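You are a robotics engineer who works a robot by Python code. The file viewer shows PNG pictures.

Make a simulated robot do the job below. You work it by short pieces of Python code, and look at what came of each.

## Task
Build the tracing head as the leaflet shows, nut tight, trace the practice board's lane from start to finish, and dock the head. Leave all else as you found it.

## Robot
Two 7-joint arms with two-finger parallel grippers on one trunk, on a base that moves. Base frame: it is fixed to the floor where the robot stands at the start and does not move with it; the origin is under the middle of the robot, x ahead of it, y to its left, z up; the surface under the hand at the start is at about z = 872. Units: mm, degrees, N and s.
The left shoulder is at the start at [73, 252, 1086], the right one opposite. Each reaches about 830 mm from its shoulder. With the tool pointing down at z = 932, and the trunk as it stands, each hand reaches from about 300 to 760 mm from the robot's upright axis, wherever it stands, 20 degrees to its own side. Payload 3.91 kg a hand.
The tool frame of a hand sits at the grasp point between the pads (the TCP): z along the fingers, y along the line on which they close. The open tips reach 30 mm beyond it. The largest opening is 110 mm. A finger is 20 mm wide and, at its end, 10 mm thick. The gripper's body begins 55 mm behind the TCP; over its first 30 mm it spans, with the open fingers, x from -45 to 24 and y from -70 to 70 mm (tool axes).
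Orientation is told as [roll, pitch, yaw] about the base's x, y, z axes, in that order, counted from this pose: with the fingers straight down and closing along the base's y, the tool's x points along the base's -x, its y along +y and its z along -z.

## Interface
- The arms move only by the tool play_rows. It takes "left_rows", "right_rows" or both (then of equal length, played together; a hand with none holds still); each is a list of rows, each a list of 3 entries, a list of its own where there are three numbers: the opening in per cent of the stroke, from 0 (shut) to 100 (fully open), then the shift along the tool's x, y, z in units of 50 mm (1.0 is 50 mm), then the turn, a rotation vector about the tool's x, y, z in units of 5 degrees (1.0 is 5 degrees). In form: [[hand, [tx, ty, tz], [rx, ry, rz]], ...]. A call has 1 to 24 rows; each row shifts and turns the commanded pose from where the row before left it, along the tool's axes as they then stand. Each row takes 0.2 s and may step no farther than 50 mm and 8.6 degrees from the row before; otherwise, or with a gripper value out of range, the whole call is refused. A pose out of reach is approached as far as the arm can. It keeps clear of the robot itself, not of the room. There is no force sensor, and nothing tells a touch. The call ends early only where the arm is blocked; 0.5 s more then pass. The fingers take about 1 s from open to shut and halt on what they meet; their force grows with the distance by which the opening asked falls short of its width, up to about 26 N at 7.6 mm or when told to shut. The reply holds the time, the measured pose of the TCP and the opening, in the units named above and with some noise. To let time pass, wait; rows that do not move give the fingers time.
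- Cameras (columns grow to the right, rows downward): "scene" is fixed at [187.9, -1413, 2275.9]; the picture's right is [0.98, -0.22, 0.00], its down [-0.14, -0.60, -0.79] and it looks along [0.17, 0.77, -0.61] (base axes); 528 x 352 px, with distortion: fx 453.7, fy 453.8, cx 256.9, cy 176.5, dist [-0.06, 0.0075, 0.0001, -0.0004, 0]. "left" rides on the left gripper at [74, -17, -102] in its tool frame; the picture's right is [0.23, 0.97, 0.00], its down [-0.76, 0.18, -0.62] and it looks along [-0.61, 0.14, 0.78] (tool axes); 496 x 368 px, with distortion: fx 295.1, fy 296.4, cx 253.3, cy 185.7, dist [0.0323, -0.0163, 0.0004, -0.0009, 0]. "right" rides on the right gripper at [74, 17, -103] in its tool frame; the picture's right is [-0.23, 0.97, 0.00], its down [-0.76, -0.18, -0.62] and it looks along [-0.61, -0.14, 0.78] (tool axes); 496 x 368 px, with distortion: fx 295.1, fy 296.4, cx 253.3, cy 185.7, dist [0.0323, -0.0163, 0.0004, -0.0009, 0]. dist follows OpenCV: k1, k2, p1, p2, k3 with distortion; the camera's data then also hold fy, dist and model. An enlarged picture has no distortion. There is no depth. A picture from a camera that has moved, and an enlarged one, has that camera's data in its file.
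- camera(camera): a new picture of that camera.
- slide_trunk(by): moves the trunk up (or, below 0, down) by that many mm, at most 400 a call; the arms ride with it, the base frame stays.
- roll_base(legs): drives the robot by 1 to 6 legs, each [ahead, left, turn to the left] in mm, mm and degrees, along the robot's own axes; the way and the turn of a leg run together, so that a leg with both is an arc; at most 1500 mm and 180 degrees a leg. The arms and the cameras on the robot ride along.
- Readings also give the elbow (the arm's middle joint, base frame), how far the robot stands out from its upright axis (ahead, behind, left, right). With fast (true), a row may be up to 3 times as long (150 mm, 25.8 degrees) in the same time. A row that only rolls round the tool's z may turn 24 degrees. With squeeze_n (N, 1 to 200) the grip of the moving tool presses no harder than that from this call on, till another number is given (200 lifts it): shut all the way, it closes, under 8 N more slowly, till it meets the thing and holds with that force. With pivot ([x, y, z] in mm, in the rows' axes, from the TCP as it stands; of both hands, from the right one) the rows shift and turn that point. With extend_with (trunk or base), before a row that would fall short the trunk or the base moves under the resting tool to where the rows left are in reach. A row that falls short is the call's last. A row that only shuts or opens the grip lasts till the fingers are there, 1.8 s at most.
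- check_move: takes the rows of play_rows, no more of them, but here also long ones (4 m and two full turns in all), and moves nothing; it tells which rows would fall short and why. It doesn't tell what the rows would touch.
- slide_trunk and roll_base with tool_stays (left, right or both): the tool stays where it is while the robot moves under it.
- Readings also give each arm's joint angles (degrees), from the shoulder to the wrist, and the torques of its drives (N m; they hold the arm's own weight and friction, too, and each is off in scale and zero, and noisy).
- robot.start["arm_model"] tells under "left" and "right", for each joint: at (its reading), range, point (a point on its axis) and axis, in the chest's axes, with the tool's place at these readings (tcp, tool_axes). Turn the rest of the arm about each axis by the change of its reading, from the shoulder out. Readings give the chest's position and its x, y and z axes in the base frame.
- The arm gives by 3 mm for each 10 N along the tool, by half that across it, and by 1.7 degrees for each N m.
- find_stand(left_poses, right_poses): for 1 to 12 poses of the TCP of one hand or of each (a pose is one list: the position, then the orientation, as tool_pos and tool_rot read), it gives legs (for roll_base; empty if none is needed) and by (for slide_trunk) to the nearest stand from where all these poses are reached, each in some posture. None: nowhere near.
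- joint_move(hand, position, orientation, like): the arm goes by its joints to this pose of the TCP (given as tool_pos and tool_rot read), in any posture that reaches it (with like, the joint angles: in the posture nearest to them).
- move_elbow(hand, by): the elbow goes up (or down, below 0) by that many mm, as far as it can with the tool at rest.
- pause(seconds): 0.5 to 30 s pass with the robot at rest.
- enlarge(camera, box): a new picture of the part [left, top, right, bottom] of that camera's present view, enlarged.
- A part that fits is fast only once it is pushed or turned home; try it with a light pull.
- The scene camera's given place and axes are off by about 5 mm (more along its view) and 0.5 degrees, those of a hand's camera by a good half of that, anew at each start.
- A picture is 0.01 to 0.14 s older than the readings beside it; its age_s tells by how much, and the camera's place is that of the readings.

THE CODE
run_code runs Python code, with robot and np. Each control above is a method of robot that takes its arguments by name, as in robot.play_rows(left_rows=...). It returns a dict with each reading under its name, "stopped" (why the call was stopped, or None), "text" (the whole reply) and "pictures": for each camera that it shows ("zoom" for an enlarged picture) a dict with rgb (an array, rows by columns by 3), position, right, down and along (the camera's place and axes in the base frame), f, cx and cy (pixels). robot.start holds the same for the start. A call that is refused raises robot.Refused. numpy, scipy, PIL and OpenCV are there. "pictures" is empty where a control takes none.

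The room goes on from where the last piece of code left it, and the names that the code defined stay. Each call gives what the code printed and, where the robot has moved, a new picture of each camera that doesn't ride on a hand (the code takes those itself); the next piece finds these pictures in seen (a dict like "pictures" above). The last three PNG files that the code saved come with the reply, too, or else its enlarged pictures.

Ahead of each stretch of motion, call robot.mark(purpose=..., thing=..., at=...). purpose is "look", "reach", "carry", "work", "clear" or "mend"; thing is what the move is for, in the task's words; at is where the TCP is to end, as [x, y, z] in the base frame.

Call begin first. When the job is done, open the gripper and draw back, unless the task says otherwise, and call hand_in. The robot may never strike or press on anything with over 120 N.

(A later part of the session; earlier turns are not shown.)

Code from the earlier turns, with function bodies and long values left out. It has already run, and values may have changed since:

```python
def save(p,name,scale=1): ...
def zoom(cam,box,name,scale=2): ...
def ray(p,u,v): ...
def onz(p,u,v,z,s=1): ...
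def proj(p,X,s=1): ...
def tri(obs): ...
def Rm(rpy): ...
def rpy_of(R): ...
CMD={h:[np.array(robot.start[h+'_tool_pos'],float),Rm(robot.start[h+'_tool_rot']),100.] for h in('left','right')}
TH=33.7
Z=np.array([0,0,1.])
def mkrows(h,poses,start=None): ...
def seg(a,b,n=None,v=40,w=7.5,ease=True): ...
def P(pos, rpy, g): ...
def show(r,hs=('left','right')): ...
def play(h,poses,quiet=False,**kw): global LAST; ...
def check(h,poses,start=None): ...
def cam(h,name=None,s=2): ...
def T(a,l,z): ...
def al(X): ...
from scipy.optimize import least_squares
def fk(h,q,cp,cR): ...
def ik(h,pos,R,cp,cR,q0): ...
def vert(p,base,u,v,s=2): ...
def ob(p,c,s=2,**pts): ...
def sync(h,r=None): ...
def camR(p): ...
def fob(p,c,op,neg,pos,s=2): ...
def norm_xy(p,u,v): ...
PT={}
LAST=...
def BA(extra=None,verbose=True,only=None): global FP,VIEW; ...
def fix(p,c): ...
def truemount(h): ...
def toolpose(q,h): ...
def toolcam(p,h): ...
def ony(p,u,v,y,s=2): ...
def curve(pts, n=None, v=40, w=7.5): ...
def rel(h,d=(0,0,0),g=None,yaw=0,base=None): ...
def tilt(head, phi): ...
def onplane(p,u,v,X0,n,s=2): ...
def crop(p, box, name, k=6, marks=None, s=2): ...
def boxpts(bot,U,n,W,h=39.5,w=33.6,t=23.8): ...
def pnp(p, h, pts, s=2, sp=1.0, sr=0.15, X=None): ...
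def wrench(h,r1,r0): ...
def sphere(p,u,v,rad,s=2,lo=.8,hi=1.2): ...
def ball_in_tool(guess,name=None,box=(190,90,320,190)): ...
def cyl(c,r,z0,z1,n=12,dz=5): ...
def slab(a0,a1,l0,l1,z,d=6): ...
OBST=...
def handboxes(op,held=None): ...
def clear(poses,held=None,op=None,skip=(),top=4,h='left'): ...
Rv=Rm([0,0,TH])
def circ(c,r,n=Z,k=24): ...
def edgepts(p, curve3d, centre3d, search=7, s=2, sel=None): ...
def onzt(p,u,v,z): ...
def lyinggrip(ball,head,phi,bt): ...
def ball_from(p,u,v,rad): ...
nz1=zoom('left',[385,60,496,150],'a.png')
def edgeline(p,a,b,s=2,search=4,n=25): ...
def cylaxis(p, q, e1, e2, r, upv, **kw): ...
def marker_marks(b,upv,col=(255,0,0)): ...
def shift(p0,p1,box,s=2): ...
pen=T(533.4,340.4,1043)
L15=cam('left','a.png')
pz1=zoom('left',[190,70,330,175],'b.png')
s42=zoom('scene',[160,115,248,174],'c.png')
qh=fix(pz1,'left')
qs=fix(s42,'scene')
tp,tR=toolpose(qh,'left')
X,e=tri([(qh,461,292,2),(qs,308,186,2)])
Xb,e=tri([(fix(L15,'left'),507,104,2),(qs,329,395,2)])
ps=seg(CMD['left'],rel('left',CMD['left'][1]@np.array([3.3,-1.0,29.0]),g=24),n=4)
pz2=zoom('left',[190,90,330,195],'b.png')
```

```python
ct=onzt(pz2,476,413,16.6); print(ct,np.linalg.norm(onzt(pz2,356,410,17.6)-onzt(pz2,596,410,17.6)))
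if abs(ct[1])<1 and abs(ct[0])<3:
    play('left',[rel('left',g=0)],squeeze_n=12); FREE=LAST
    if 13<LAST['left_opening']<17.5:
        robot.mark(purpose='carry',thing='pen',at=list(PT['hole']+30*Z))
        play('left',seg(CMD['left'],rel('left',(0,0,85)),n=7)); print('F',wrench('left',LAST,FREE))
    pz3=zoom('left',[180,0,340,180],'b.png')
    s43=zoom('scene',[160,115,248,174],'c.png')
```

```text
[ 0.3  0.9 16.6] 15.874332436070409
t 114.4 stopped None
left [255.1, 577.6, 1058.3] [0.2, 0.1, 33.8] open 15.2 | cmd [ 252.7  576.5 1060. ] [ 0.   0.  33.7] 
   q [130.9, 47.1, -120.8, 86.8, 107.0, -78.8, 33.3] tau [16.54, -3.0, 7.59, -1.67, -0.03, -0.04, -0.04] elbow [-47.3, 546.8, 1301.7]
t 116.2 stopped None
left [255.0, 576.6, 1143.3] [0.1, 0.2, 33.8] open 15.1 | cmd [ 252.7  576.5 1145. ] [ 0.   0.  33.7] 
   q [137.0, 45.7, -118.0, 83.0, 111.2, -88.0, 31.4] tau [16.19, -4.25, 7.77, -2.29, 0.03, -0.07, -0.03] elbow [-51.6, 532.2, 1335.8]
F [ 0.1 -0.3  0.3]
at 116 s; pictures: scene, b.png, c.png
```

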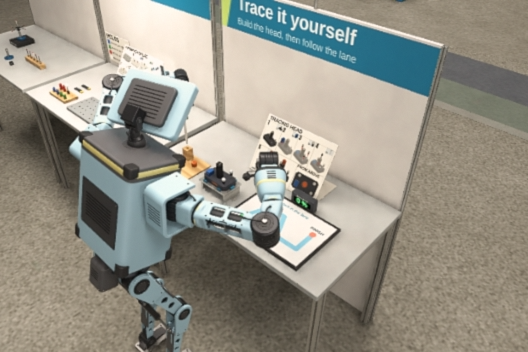

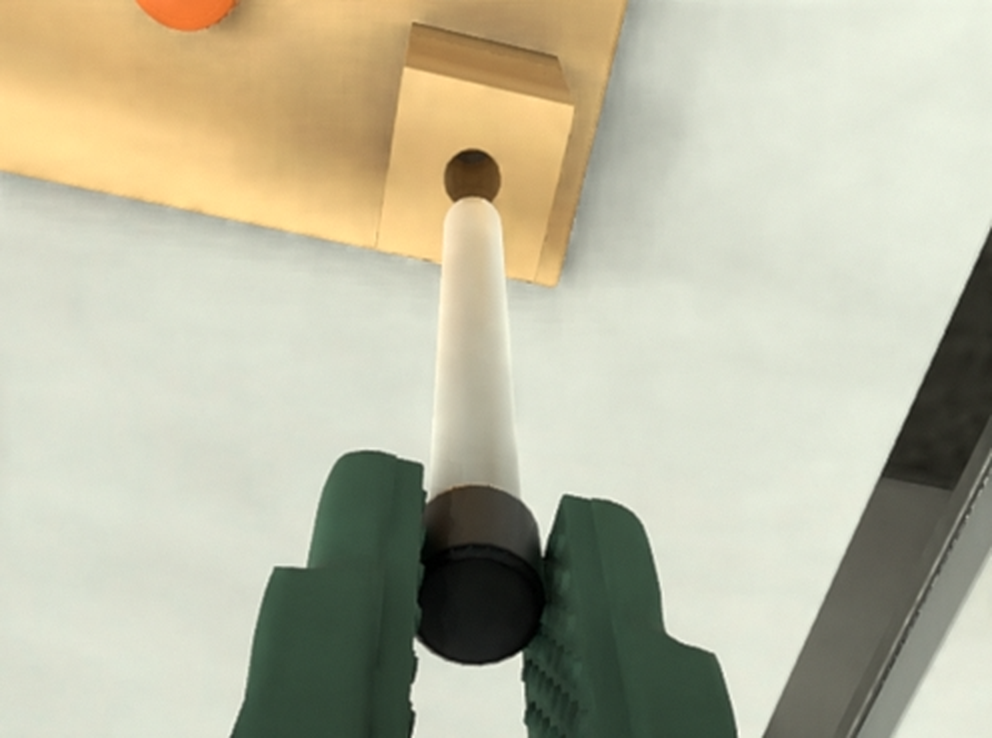

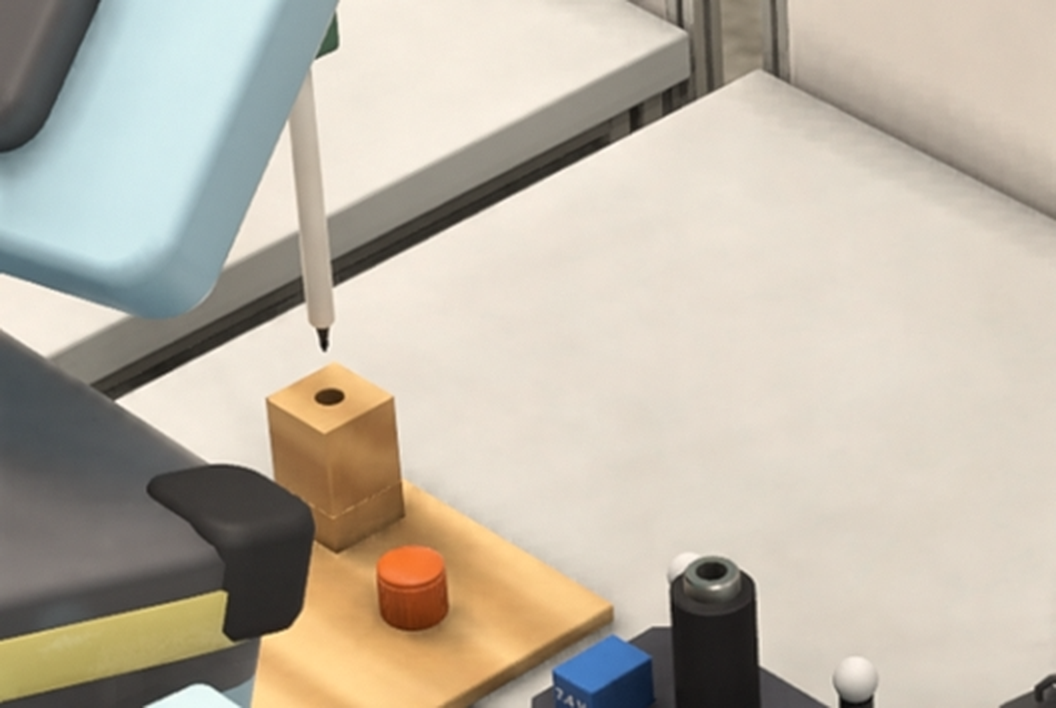

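```python
qs=fix(s43,'scene'); tp,tR=toolpose(fix(pz3,'left'),'left'); nib=vert(qs,T(531.5,340,0),324,351); print(al(tp),al(nib),tR.T@(nib-tp))
del OBST['pen']
hov=PT['hole']+T(-1.0,-0.3,187+12)
ps=curve([CMD['left'],rel('left',(0,0,90)),P(T(500,160,1245),Rv,0),P(hov+10*Z,Rv,0),P(hov,Rv,0)],v=36); ps+=ps[-1:]*3
clear(ps,held=([-8,-8,16],[8,8,188]),op=16); r=check('left',ps)
if 'every row' in r['text']:
    play('left',ps)
    pz4=zoom('left',[205,10,305,85],'b.png')
    s44=zoom('scene',[175,105,263,164],'c.png')
```

```text
[ 533.   339.1 1144.2] [531.5 340.  959.1] [  0.6   0.2 185.1]
[(('barrel', 'held'), (10.4, 12)), (('stand', 'held'), (40.3, 0)), (('markL', 'held'), (52.4, 10)), (('markF', 'held'), (58.4, 12))] of 16
every row is in reach
t 119.5 stopped None
left [385.0, 290.6, 1224.6] [0.1, 0.1, 33.7] open 15.1 | cmd [ 383.9  291.1 1224.4] [ 0.   0.  33.7] 
   q [141.7, 9.9, -108.0, 76.7, 126.1, -88.9, 60.4] tau [17.07, 2.3, 6.41, -3.17, 0.03, -0.04, 0.0] elbow [103.1, 406.0, 1401.8]
at 120 s; pictures: scene, b.png, c.png
```

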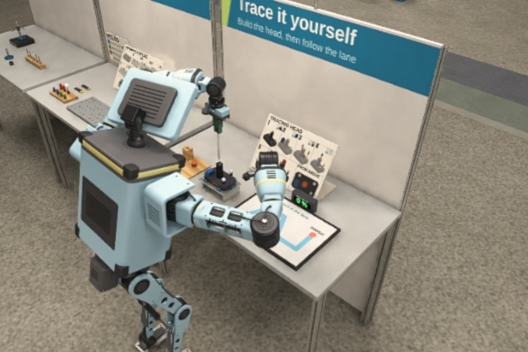

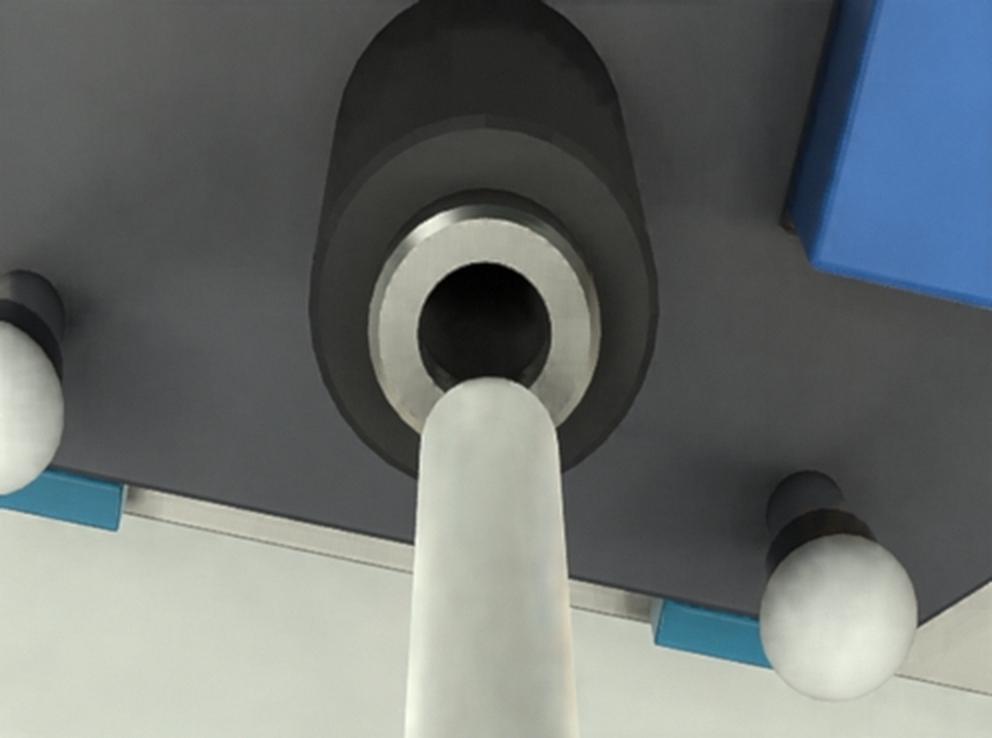

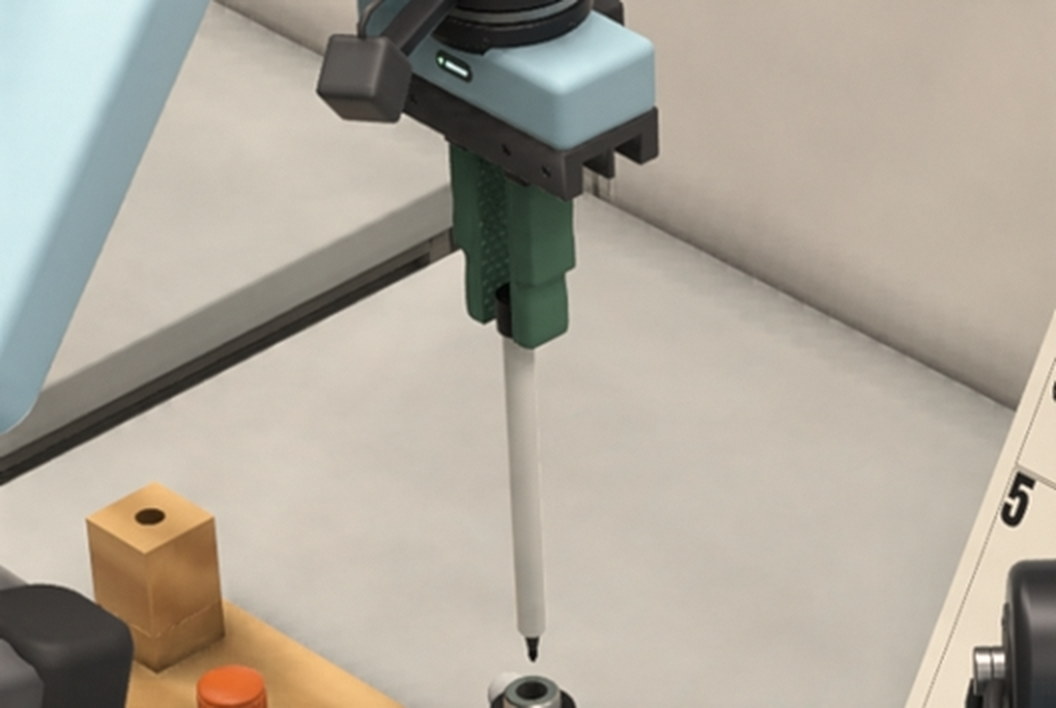

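```python
qs=fix(s44,'scene'); qh=fix(pz4,'left'); tp,tR=toolpose(qh,'left'); print('tool',al(tp),rpy_of(tR))
H,e=tri([(qs,532,690,2),(qh,485,333,2)]); print('hole',al(H),e,'dia',np.linalg.norm(onz(qh,418,333,H[2],2)-onz(qh,552,333,H[2],2)))
E,e=tri([(qs,531.7,628,2),(qh,489,447,2)]); print('shaft end',al(E),e,'tool',tR.T@(E-tp),'diff',al(E-H))
a0,a1_=edgeline(s44,(505,370),(517,610),search=3); b0,b1_=edgeline(s44,(535,370),(546,610),search=3)
m0=(a0+b0)/2; m1=(a1_+b1_)/2; print(m0*2+.5,m1*2+.5,proj(qs,[E+10*Z,E+125*Z],2))
print('nib',al(vert(qs,E,533,661)))
```

```text
tool [ 483.1   29.6 1224.4] [ 0.2  0.2 33.7]
hole [ 481.4   30.  1026.4] [0.76, 0.76] dia 12.656641313778948
shaft end [ 483.8   30.7 1054.6] [0.58, 0.58] tool [ -1.3   0.4 169.8] diff [ 2.4  0.8 28.3]
[518.2 370.1] [530.3 610.1] [[529.2 607.4]
 [516.4 356.7]]
nib [ 484.1   30.5 1039. ]
at 120 s; pictures: none, as the robot has not moved
```

```python
ps=seg(CMD['left'],rel('left',T(-1.2,-0.5,-22)),n=3); play('left',ps+ps[-1:]); FREE=LAST
pz5=zoom('left',[218,22,288,75],'b.png')
s45=zoom('scene',[180,130,268,189],'c.png'); crop(fix(s45,'scene'),(410,300,540,440),'c.png',6)
```

```text
t 120.5 stopped None
left [384.3, 291.2, 1201.8] [0.1, 0.1, 33.8] open 15.1 | cmd [ 383.2  290.  1202.4] [ 0.   0.  33.7] 
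   q [140.1, 10.7, -108.5, 79.7, 124.5, -86.4, 62.0] tau [16.38, 1.6, 6.58, -3.59, 0.01, -0.03, -0.01] elbow [102.3, 413.3, 1395.1]
at 120 s; pictures: scene, b.png, c.png
```

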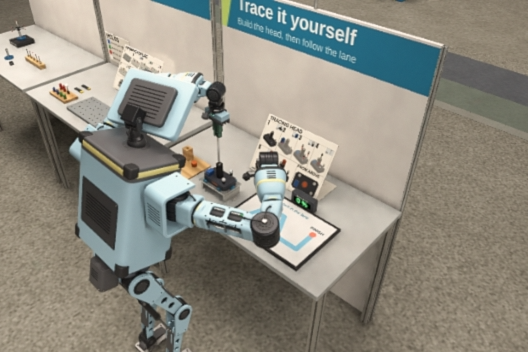

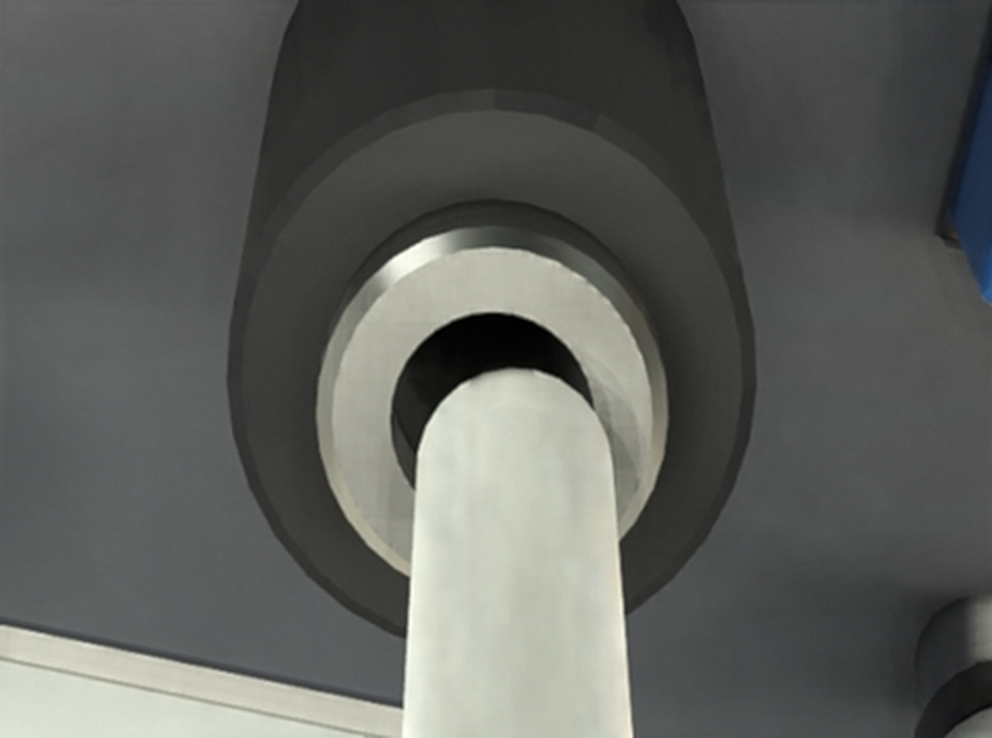

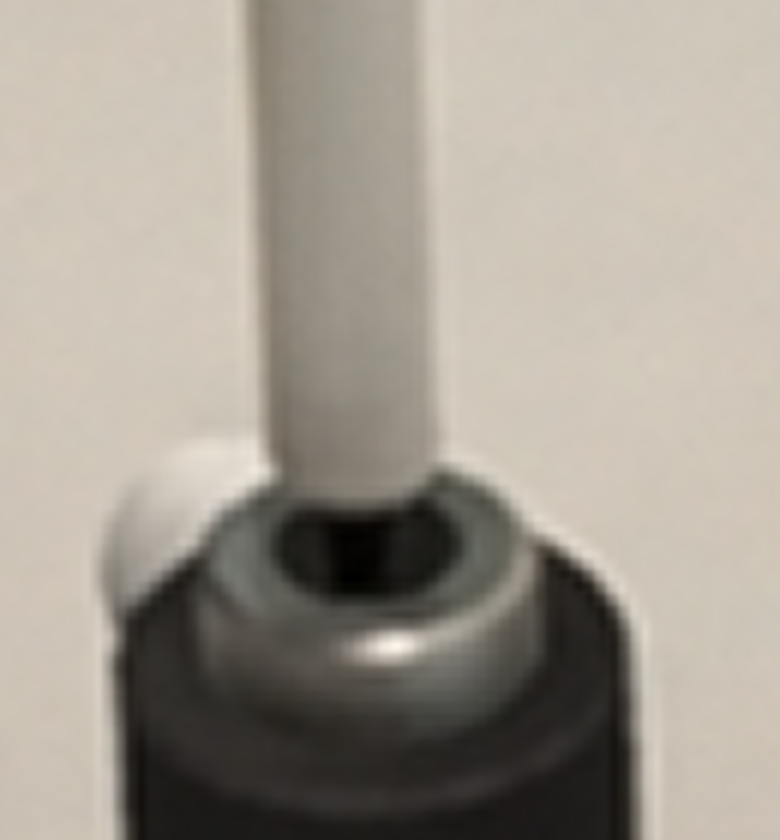

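```python
c=rel('left',T(-0.5,-1.2,-2.5)); play('left',[c,c]+seg(c,rel('left',(0,0,-14),base=c),n=4,ease=False),quiet=True); F=wrench('left',LAST,FREE); print('F',F)
pz6=zoom('left',[218,27,288,80],'a.png')
if F[2]>-3:
    play('left',seg(CMD['left'],rel('left',(0,0,-55)),n=6)); print('F',wrench('left',LAST,FREE))
pz7=zoom('left',[190,40,330,170],'b.png')
s46=zoom('scene',[180,130,268,189],'c.png')
```

```text
F [ 0.4 -0.3 -0.7]
t 123.6 stopped None
left [385.3, 289.4, 1130.1] [0.4, 0.2, 33.8] open 15.2 | cmd [ 383.4  288.7 1130.9] [ 0.   0.  33.7] 
   q [136.2, 10.7, -112.9, 85.4, 120.8, -78.0, 64.9] tau [16.22, 1.38, 7.03, -2.99, 0.16, 0.25, -0.01] elbow [111.0, 424.7, 1370.5]
F [-0.4 -1.6 -0.5]
at 124 s; pictures: scene, a.png, b.png, c.png
```

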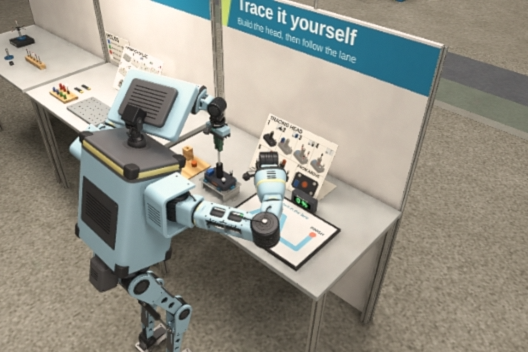

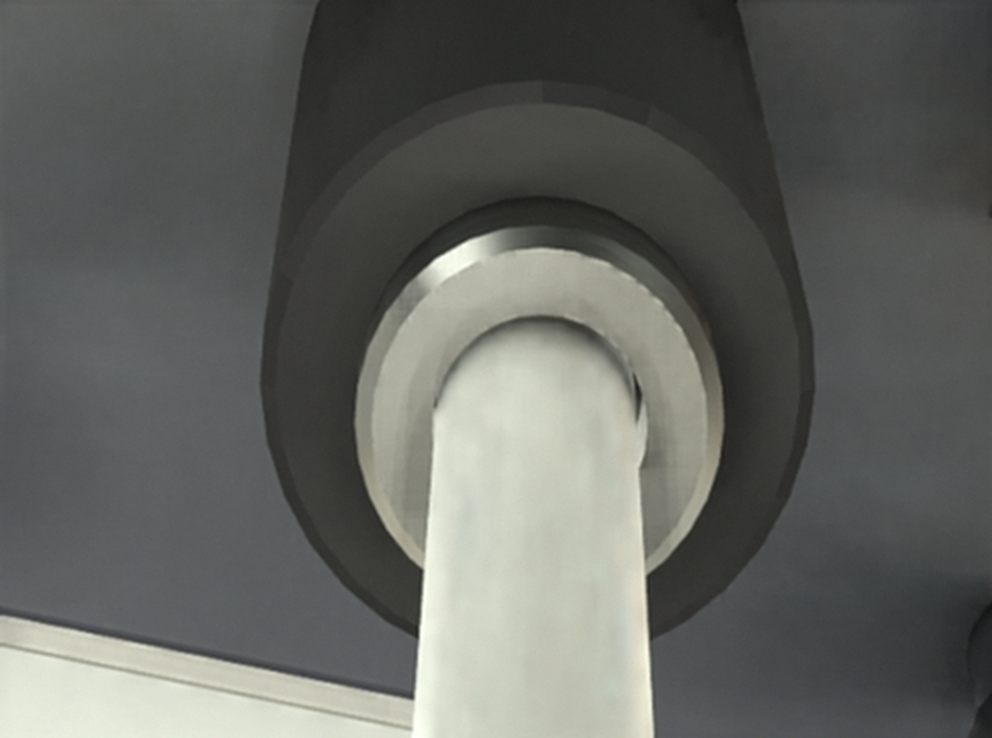

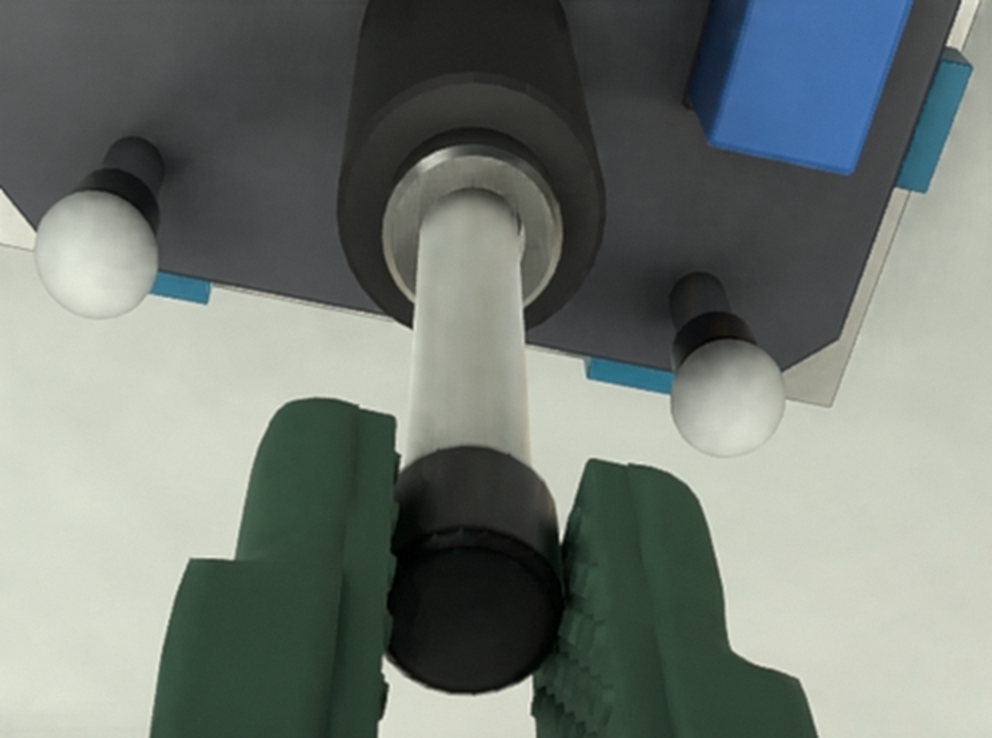

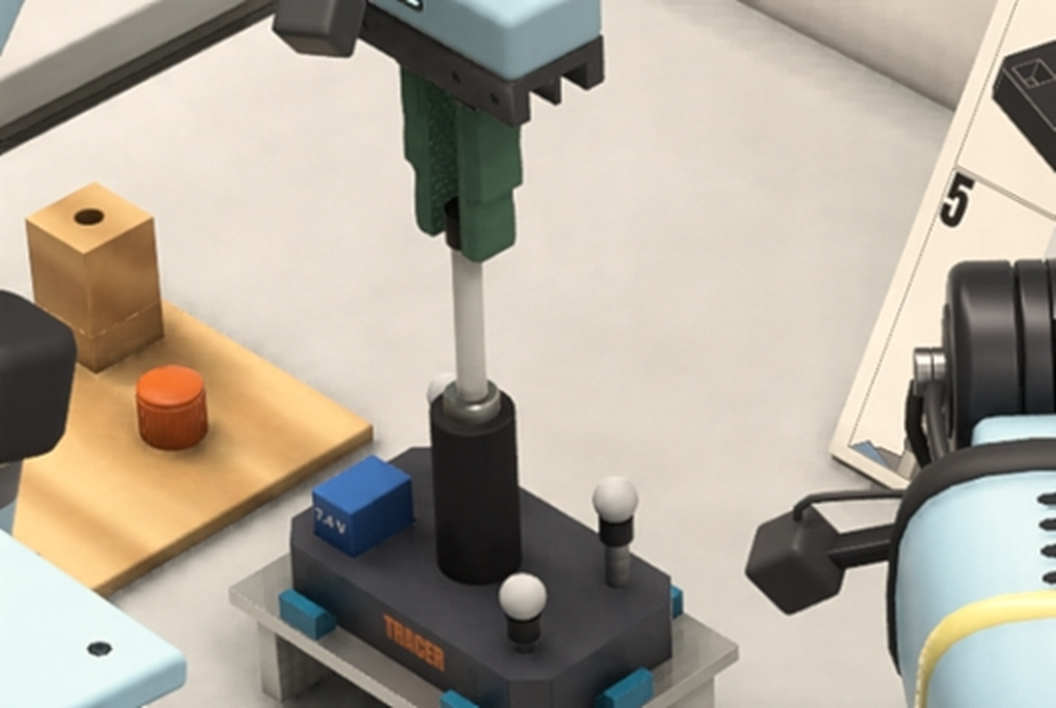

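```python
play('left',seg(CMD['left'],rel('left',T(0,0.7,-69)),n=8)); F=wrench('left',LAST,FREE); print('F',F)
F1=LAST
pz8=zoom('left',[190,70,330,175],'a.png')
if F[2]>-4:
    robot.mark(purpose='work',thing='pen',at=list(CMD['left'][0]-7*Z))
    play('left',seg(CMD['left'],rel('left',T(0,0,-8.5)),n=4,ease=False)); print('F',wrench('left',LAST,F1))
    pz9=zoom('left',[190,70,330,175],'b.png')
s47=zoom('scene',[180,140,268,199],'c.png')
```

```text
t 125.5 stopped None
left [383.8, 291.4, 1061.3] [0.1, 0.1, 33.8] open 15.1 | cmd [ 383.   289.3 1061.9] [ 0.   0.  33.7] 
   q [131.5, 10.6, -116.5, 88.5, 116.1, -71.1, 67.4] tau [16.94, 1.04, 6.93, -2.55, -0.05, 0.0, -0.04] elbow [125.2, 428.3, 1342.0]
F [-0.6 -0.4  0.2]
t 126.7 stopped None
left [385.2, 290.1, 1058.5] [0.2, 0.0, 33.6] open 15.3 | cmd [ 383.   289.3 1053.4] [ 0.   0.  33.7] 
   q [131.0, 10.4, -116.6, 88.4, 115.5, -70.7, 67.6] tau [11.92, 0.13, 3.98, -1.16, 0.02, 0.28, 0.07] elbow [125.9, 432.2, 1337.9]
F [  0.4  -1.2 -11.4]
at 127 s; pictures: scene, a.png, b.png, c.png
```

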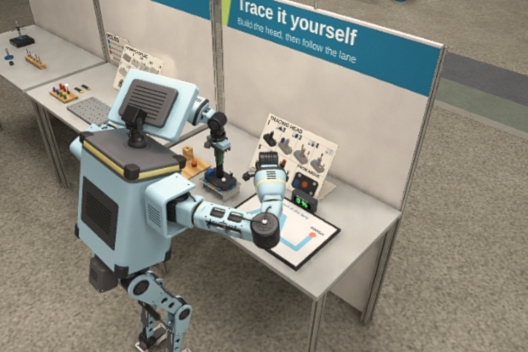

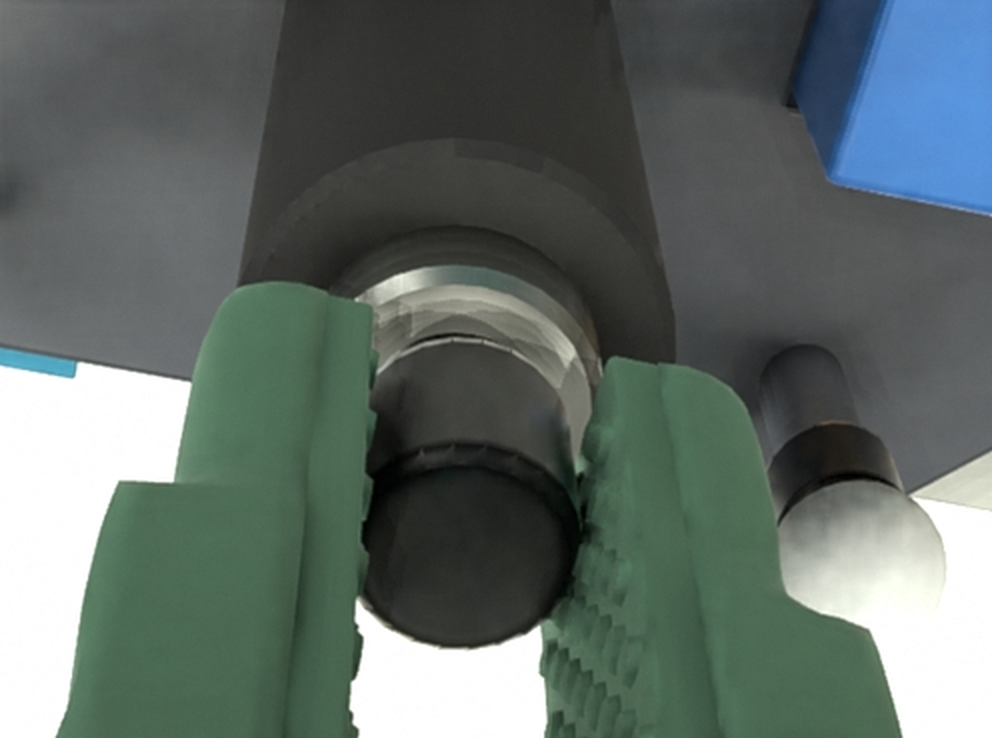

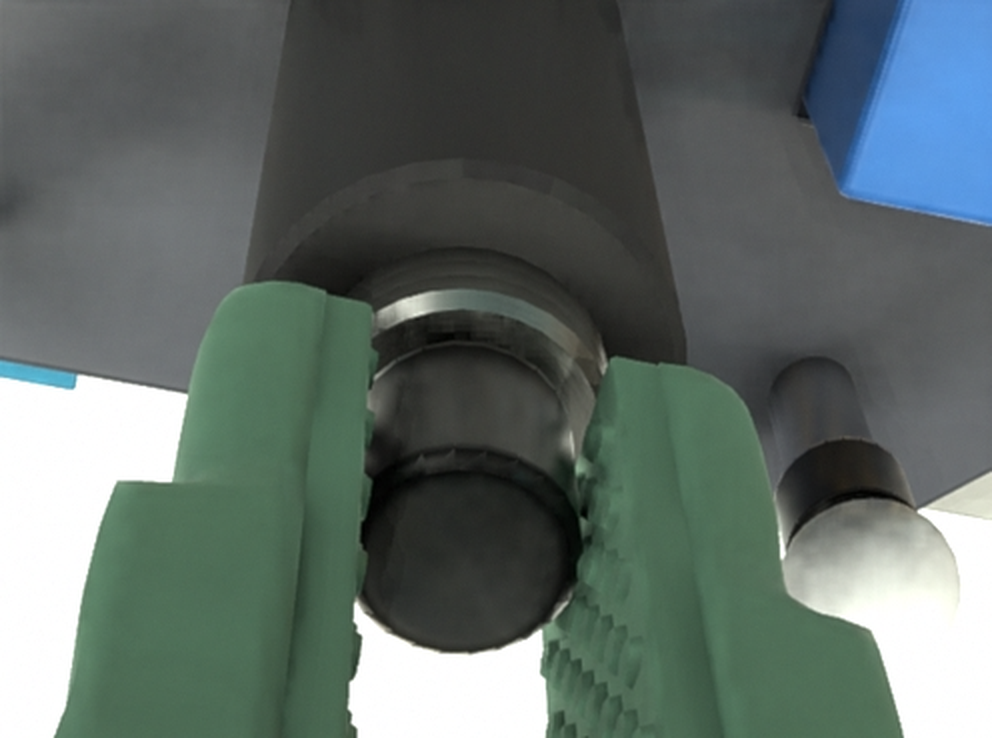

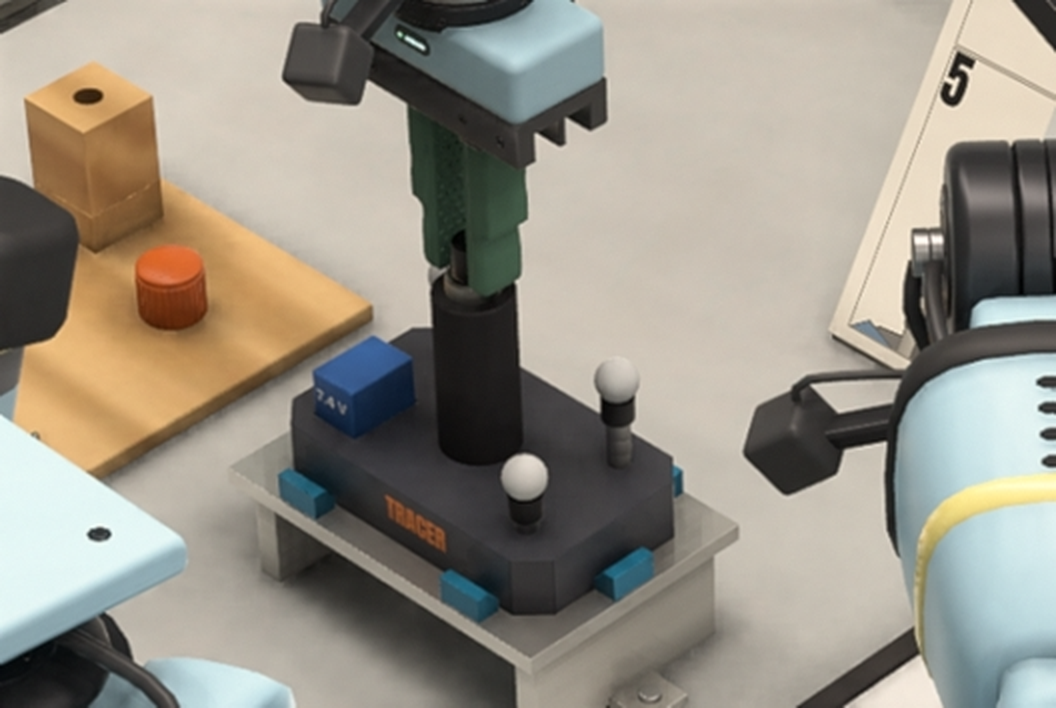

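```python
ps=seg(CMD['left'],rel('left',T(0,0,-4)),n=2,ease=False); play('left',[rel('left')]+ps+ps[-1:],squeeze_n=26,quiet=True); print('F',wrench('left',LAST,F1))
pz10=zoom('left',[190,70,330,175],'a.png')
robot.mark(purpose='clear',thing='pen',at=list(CMD['left'][0]+50*Z))
c=rel('left',(0,0,4)); c1=rel('left',(0,0,8.5)); play('left',[c,c1,rel('left',g=28,base=c1)],quiet=True)
pz11=zoom('left',[190,70,330,175],'b.png')
OBST['pen']=cyl((482,29.7),8,1026,1040)
qs=fix(s47,'scene'); qn=fix(nz1,'left')
N,e=tri([(qs,171,263,2),(qn,633,398,2)]); print('nut top',al(N),e,al(PT['nut']))
print('dia',np.linalg.norm(onplane(qs,135,290,N,qs['along'])-onplane(qs,208,290,N,qs['along'])),'bottom',al(vert(qs,N,172,307)))
Rq=Rm([0,0,TH+90]); pre=T(510,263.5,894+10+28)
ps=curve([CMD['left'],rel('left',(0,0,60)),P(T(500,180,1110),[0,0,TH+50],42),P(pre+70*Z,Rq,46),P(pre,Rq,46)],v=42,w=8); ps+=ps[-1:]*2
clear(ps,skip=('pen',)); r=check('left',ps)
```

```text
F [ -0.2  -3.5 -18.1]
nut top [512.4 264.8 893.3] [0.02, 0.02] [510.3 263.5 894.5]
dia 31.61976575661375 bottom [511.4 265.6 869.7]
[(('nut', 'f+'), (11.3, 14)), (('nut', 'f-'), (11.3, 14)), (('barrel', 'f-'), (20.0, 0)), (('barrel', 'f+'), (22.2, 0))] of 17
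every row is in reach
at 129 s; pictures: scene, a.png, b.png
```

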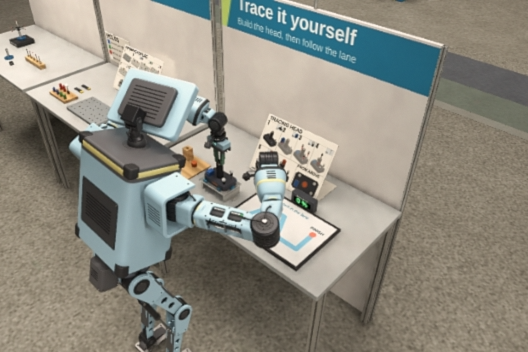

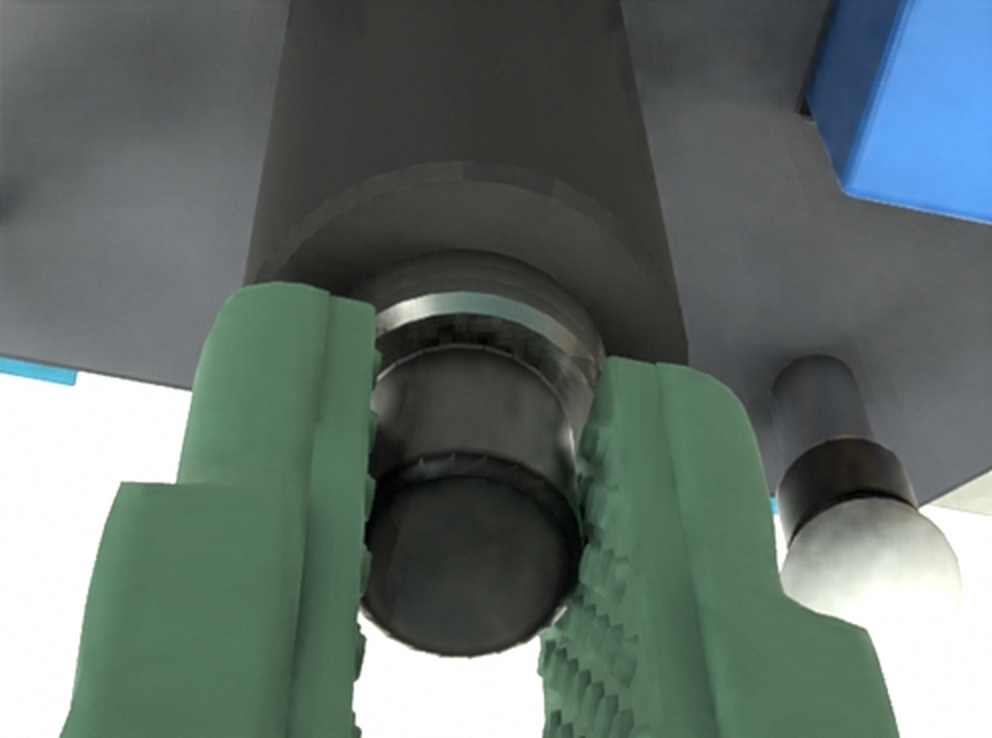

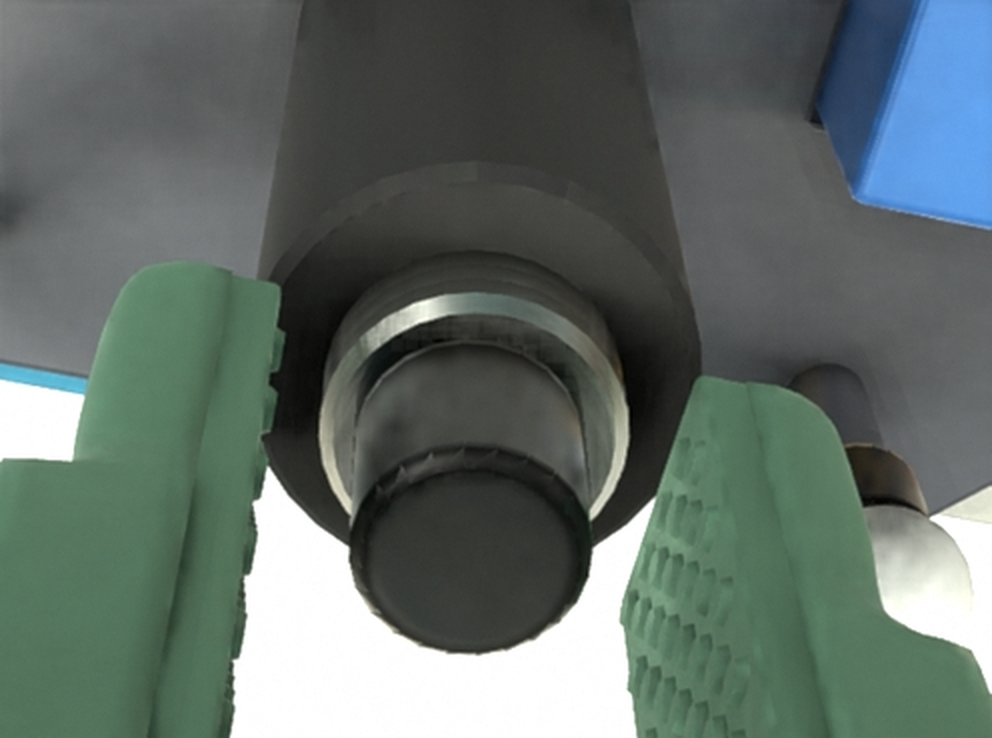

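```python
pre=T(510,264,934)
ps=curve([CMD['left'],rel('left',(0,0,95)),P(T(495,150,1115),[0,0,TH+45],42),P(pre+75*Z,Rq,46),P(pre,Rq,46)],v=42,w=8); ps+=ps[-1:]*2
clear(ps); print(al(ps[0][0]),al(ps[1][0])); r=check('left',ps)
if 'every row' in r['text']:
    robot.mark(purpose='reach',thing='nut',at=list(T(511,264,903)))
    play('left',ps)
    L16=cam('left','a.png')
    nz2=zoom('left',[175,75,345,202],'b.png')
    s48=zoom('scene',[160,130,248,189],'c.png')
```

```text
[(('pen', 'f-'), (8.6, 0)), (('pen', 'f+'), (9.5, 0)), (('nut', 'f+'), (12.8, 15)), (('nut', 'f-'), (12.8, 15))] of 18
[ 479.5   30.3 1076.7] [ 480.9   40.9 1096.1]
every row is in reach
t 132.4 stopped None
left [280.6, 504.2, 932.2] [0.1, 0.2, 123.7] open 45.7 | cmd [277.8 502.6 934. ] [  0.    0.  123.7] 
   q [118.5, 39.3, -124.1, 91.8, 99.3, -63.3, 137.1] tau [17.24, -1.58, 7.43, -1.25, 0.13, -0.07, -0.03] elbow [7.2, 541.4, 1255.8]
at 132 s; pictures: scene, a.png, b.png, c.png
```

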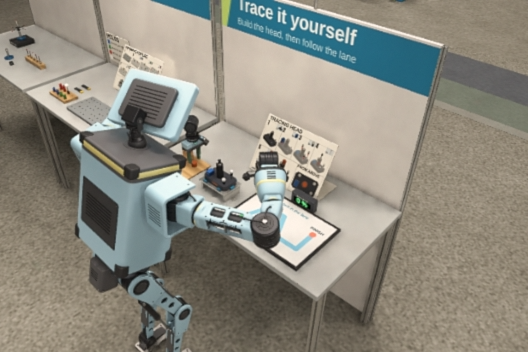

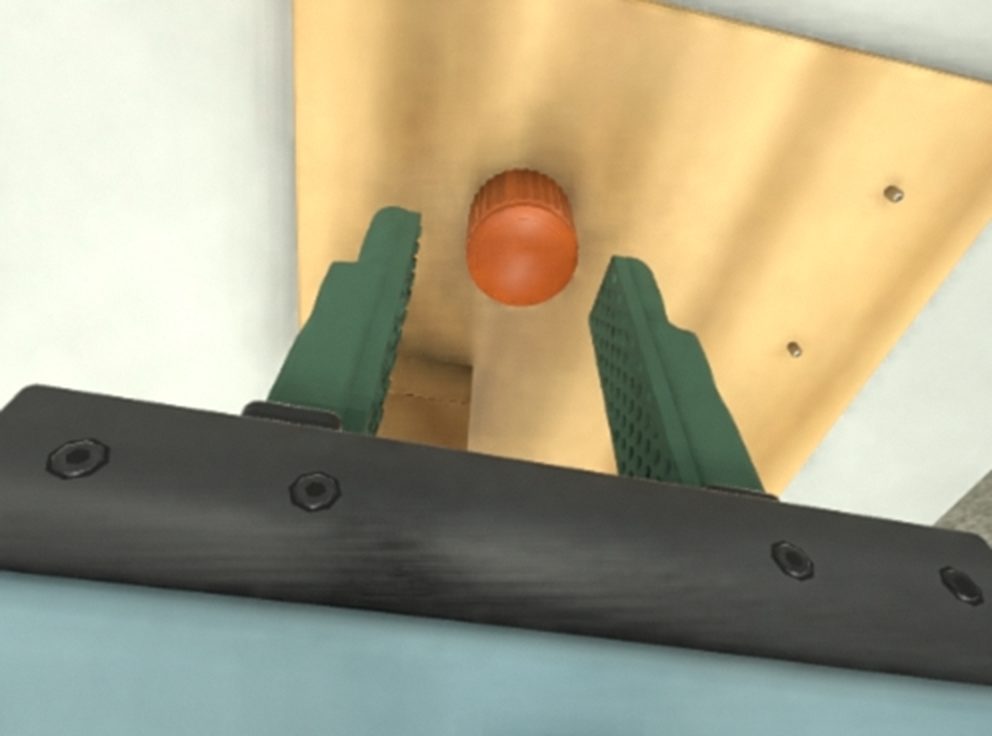

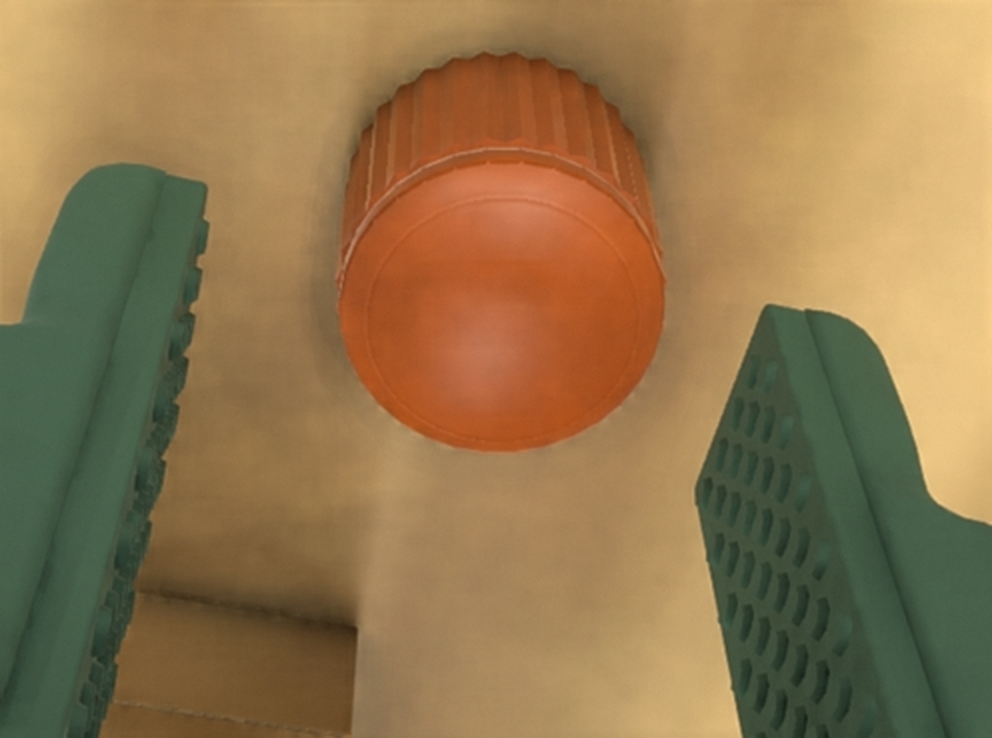

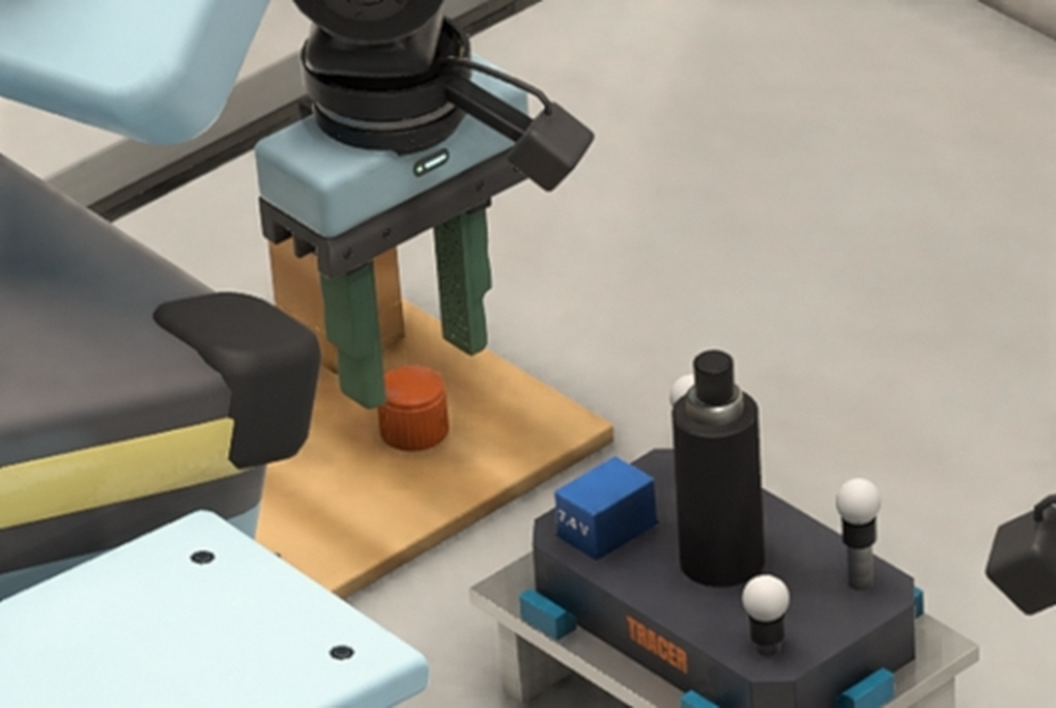

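```python
ob(L16,'left',pin1=(897,195),pin2=(797,352)); ob(nz2,'left',stNRb=(356,627),nut=(504,318))
ob(nz1,'left',nut=(640,400))
BA(verbose=True,only=('nut','stNRb','pin','hole'))
qh=fix(nz2,'left'); tp,tR=toolpose(qh,'left'); N=PT['nut']; print('tool',al(tp),'cmd',al(CMD['left'][0]),'nut in tool',tR.T@(N-tp))
l_,r_=onz(qh,335,285,N[2]-4,2),onz(qh,667,285,N[2]-4,2); print('dia',np.linalg.norm(l_-r_))
print('bottom near edge',al(onz(qh,500,53,870.2,2)),np.linalg.norm((onz(qh,500,53,870.2,2)-N)[:2]))
```

```text
scene [-1.86, 1.0, -12.72, 0.03, -0.15, -0.88] [4.32, 4.3, 9.57, 0.12, 0.11, 0.19]
left [-1.13, 1.01, 2.51, -0.25, 0.14, -0.05] [0.33, 0.48, 0.65, 0.16, 0.12, 0.09]
right [0.0, -0.0, 0.0, -0.0, 0.0, -0.0] [2.0, 2.0, 2.0, 0.3, 0.3, 0.3]
finger [ 9.6  0.6 29.7] ball 17.78 res [-0.1 -0.1  0.7 -0.1  1.4 -0.1  0.  -0.1 -0.  -0.2 -0.   0.4 -0.4  0.2
  0.  -0.4  0.3 -0.1  0.3  0.3 -0.5  0.3 -0.2 -0.7 -0.2 -0.9 -0.2 -0.4
 -0.7  0.9]
  view [98.8, 456.3, 1039.7] [0.03, 0.17, 0.06, -0.02, 0.03, -0.07]
  view [109.5, 383.3, 1146.8] [-0.01, -0.5, 0.04, 0.06, 0.04, -0.04]
  view [123.8, 465.7, 1018.7] [0.29, 0.51, 0.17, -0.04, -0.0, 0.01]
  view [128.5, 467.2, 1063.1] [-0.56, -0.4, 0.34, 0.05, -0.01, 0.06]
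  view [137.0, 462.2, 1101.8] [-0.25, 0.46, -0.76, -0.07, -0.04, 0.02]
  view [141.0, 465.5, 1028.6] [0.49, 1.69, -0.3, -0.06, 0.04, 0.01]
  view [200.5, 415.2, 1047.1] [-0.49, 0.29, 0.41, -0.02, -0.04, 0.0]
  view [206.2, 379.8, 1218.6] [0.15, 0.36, 0.0, -0.01, 0.06, 0.02]
  view [209.5, 378.4, 1219.6] [-0.24, -0.68, 0.34, 0.1, -0.0, -0.01]
  view [245.5, 435.0, 1018.9] [-0.81, -0.77, -0.02, -0.0, -0.01, -0.04]
  view [291.9, 269.9, 1146.9] [-0.45, 0.69, 0.11, -0.04, -0.09, -0.05]
  view [336.8, 452.1, 1033.6] [-0.3, 0.99, 0.42, -0.1, -0.06, 0.07]
hole [ 482.1   29.4 1025.4] [0.8 0.6 1.1] [0.1, 0.7]
nut [510.4 263.4 895.3] [0.5 0.5 1. ] [1.3, 0.8, 0.2, 0.4, 0.1]
pin1 [411.2 232.2 873.9] [0.5 0.4 1. ] [0.5, 0.2, 0.6]
pin2 [409.5 287.3 874. ] [0.4 0.4 1. ] [0.7, 0.6, 0.3, 0.9]
pinF [511.4 -20.1 971.5] [1.  0.7 1.1] [0.1, 0.2]
pinL [511.1  78.4 972.6] [0.7 0.5 0.9] [0.2, 0.3]
pinN [457.1 -24.2 956.4] [0.8 0.8 1.1] [0.0, 0.2]
stNRb [513.8 320.3 870.3] [0.5 0.6 1.1] [1.8, 0.5, 0.8, 0.8, 0.2, 1.0, 0.6, 0.2]
tool [514.  263.3 931.8] cmd [510. 264. 934.] nut in tool [-0.2  3.5 36.6]
dia 29.898327600109763
bottom near edge [513.8 249.3 870.2] 14.501203114768613
at 132 s; pictures: none, as the robot has not moved
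```

```python
ps=seg(CMD['left'],rel('left',CMD['left'][1]@np.array([-0.2,2.4,27.6]),g=38),n=4); play('left',ps+ps[-1:])
nz3=zoom('left',[175,100,345,227],'b.png')
```

```text
t 133.6 stopped None
left [276.8, 501.7, 906.6] [0.1, 0.2, 123.7] open 38.5 | cmd [275.7 501.4 906.4] [  0.    0.  123.7] 
   q [115.7, 39.1, -124.6, 91.2, 97.3, -61.0, 137.7] tau [17.26, -0.71, 6.99, -0.96, -0.03, 0.02, 0.0] elbow [8.3, 541.8, 1242.5]
at 134 s; pictures: scene, b.png
```

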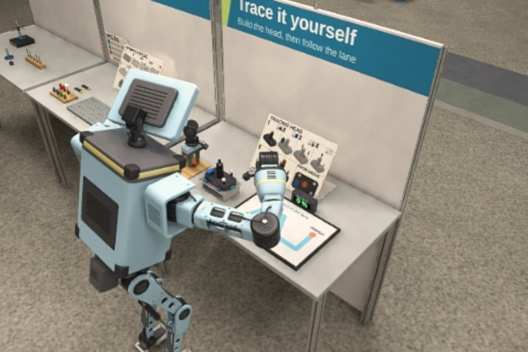

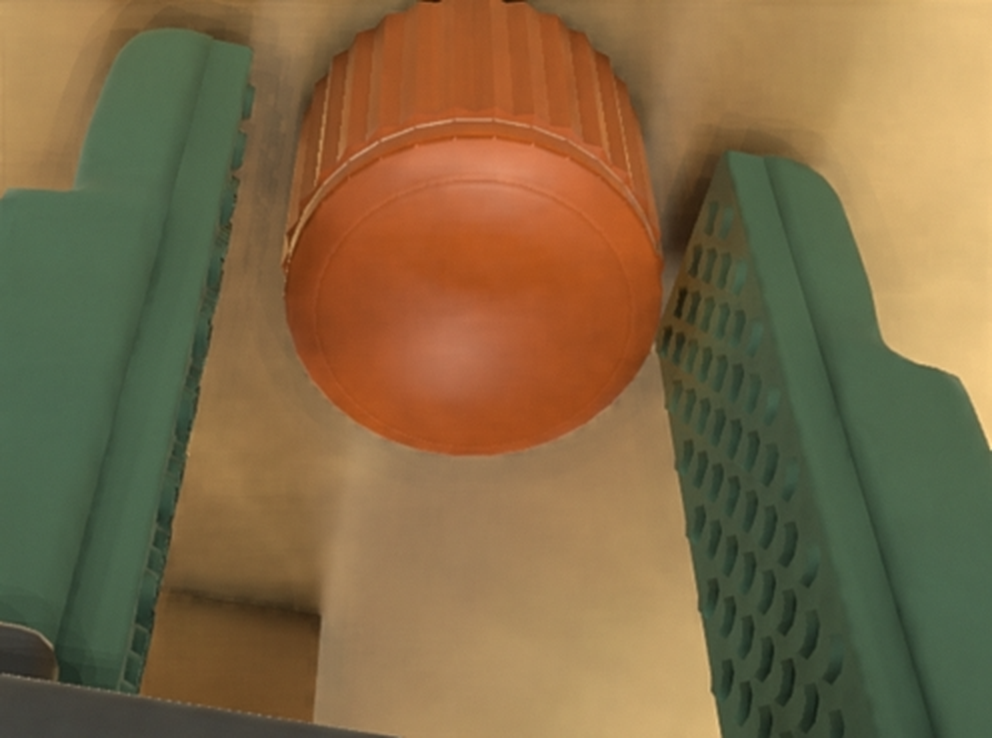

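```python
def circfit(p,pts,z):
    X=np.array([onzt(p,u,v,z) for u,v in pts])[:,:2]; s=least_squares(lambda c:np.linalg.norm(X-c[:2],axis=1)-c[2],[*X.mean(0),10]).x; return s
c0=circfit(nz2,[(368,318),(640,318),(504,196),(504,442)],36.6); print(c0)
for z in(8,9,10,11): print(z,circfit(nz3,[(316,313),(634,313),(475,179),(475,447)],z).round(2).tolist())
print(np.round(c0,2).tolist())
```

```text
[-0.9  3.7 12.1]
8 [2.08, 0.02, 11.85]
9 [1.45, 0.19, 11.96]
10 [0.82, 0.35, 12.07]
11 [0.19, 0.51, 12.18]
[-0.94, 3.68, 12.14]
at 134 s; pictures: none, as the robot has not moved
```

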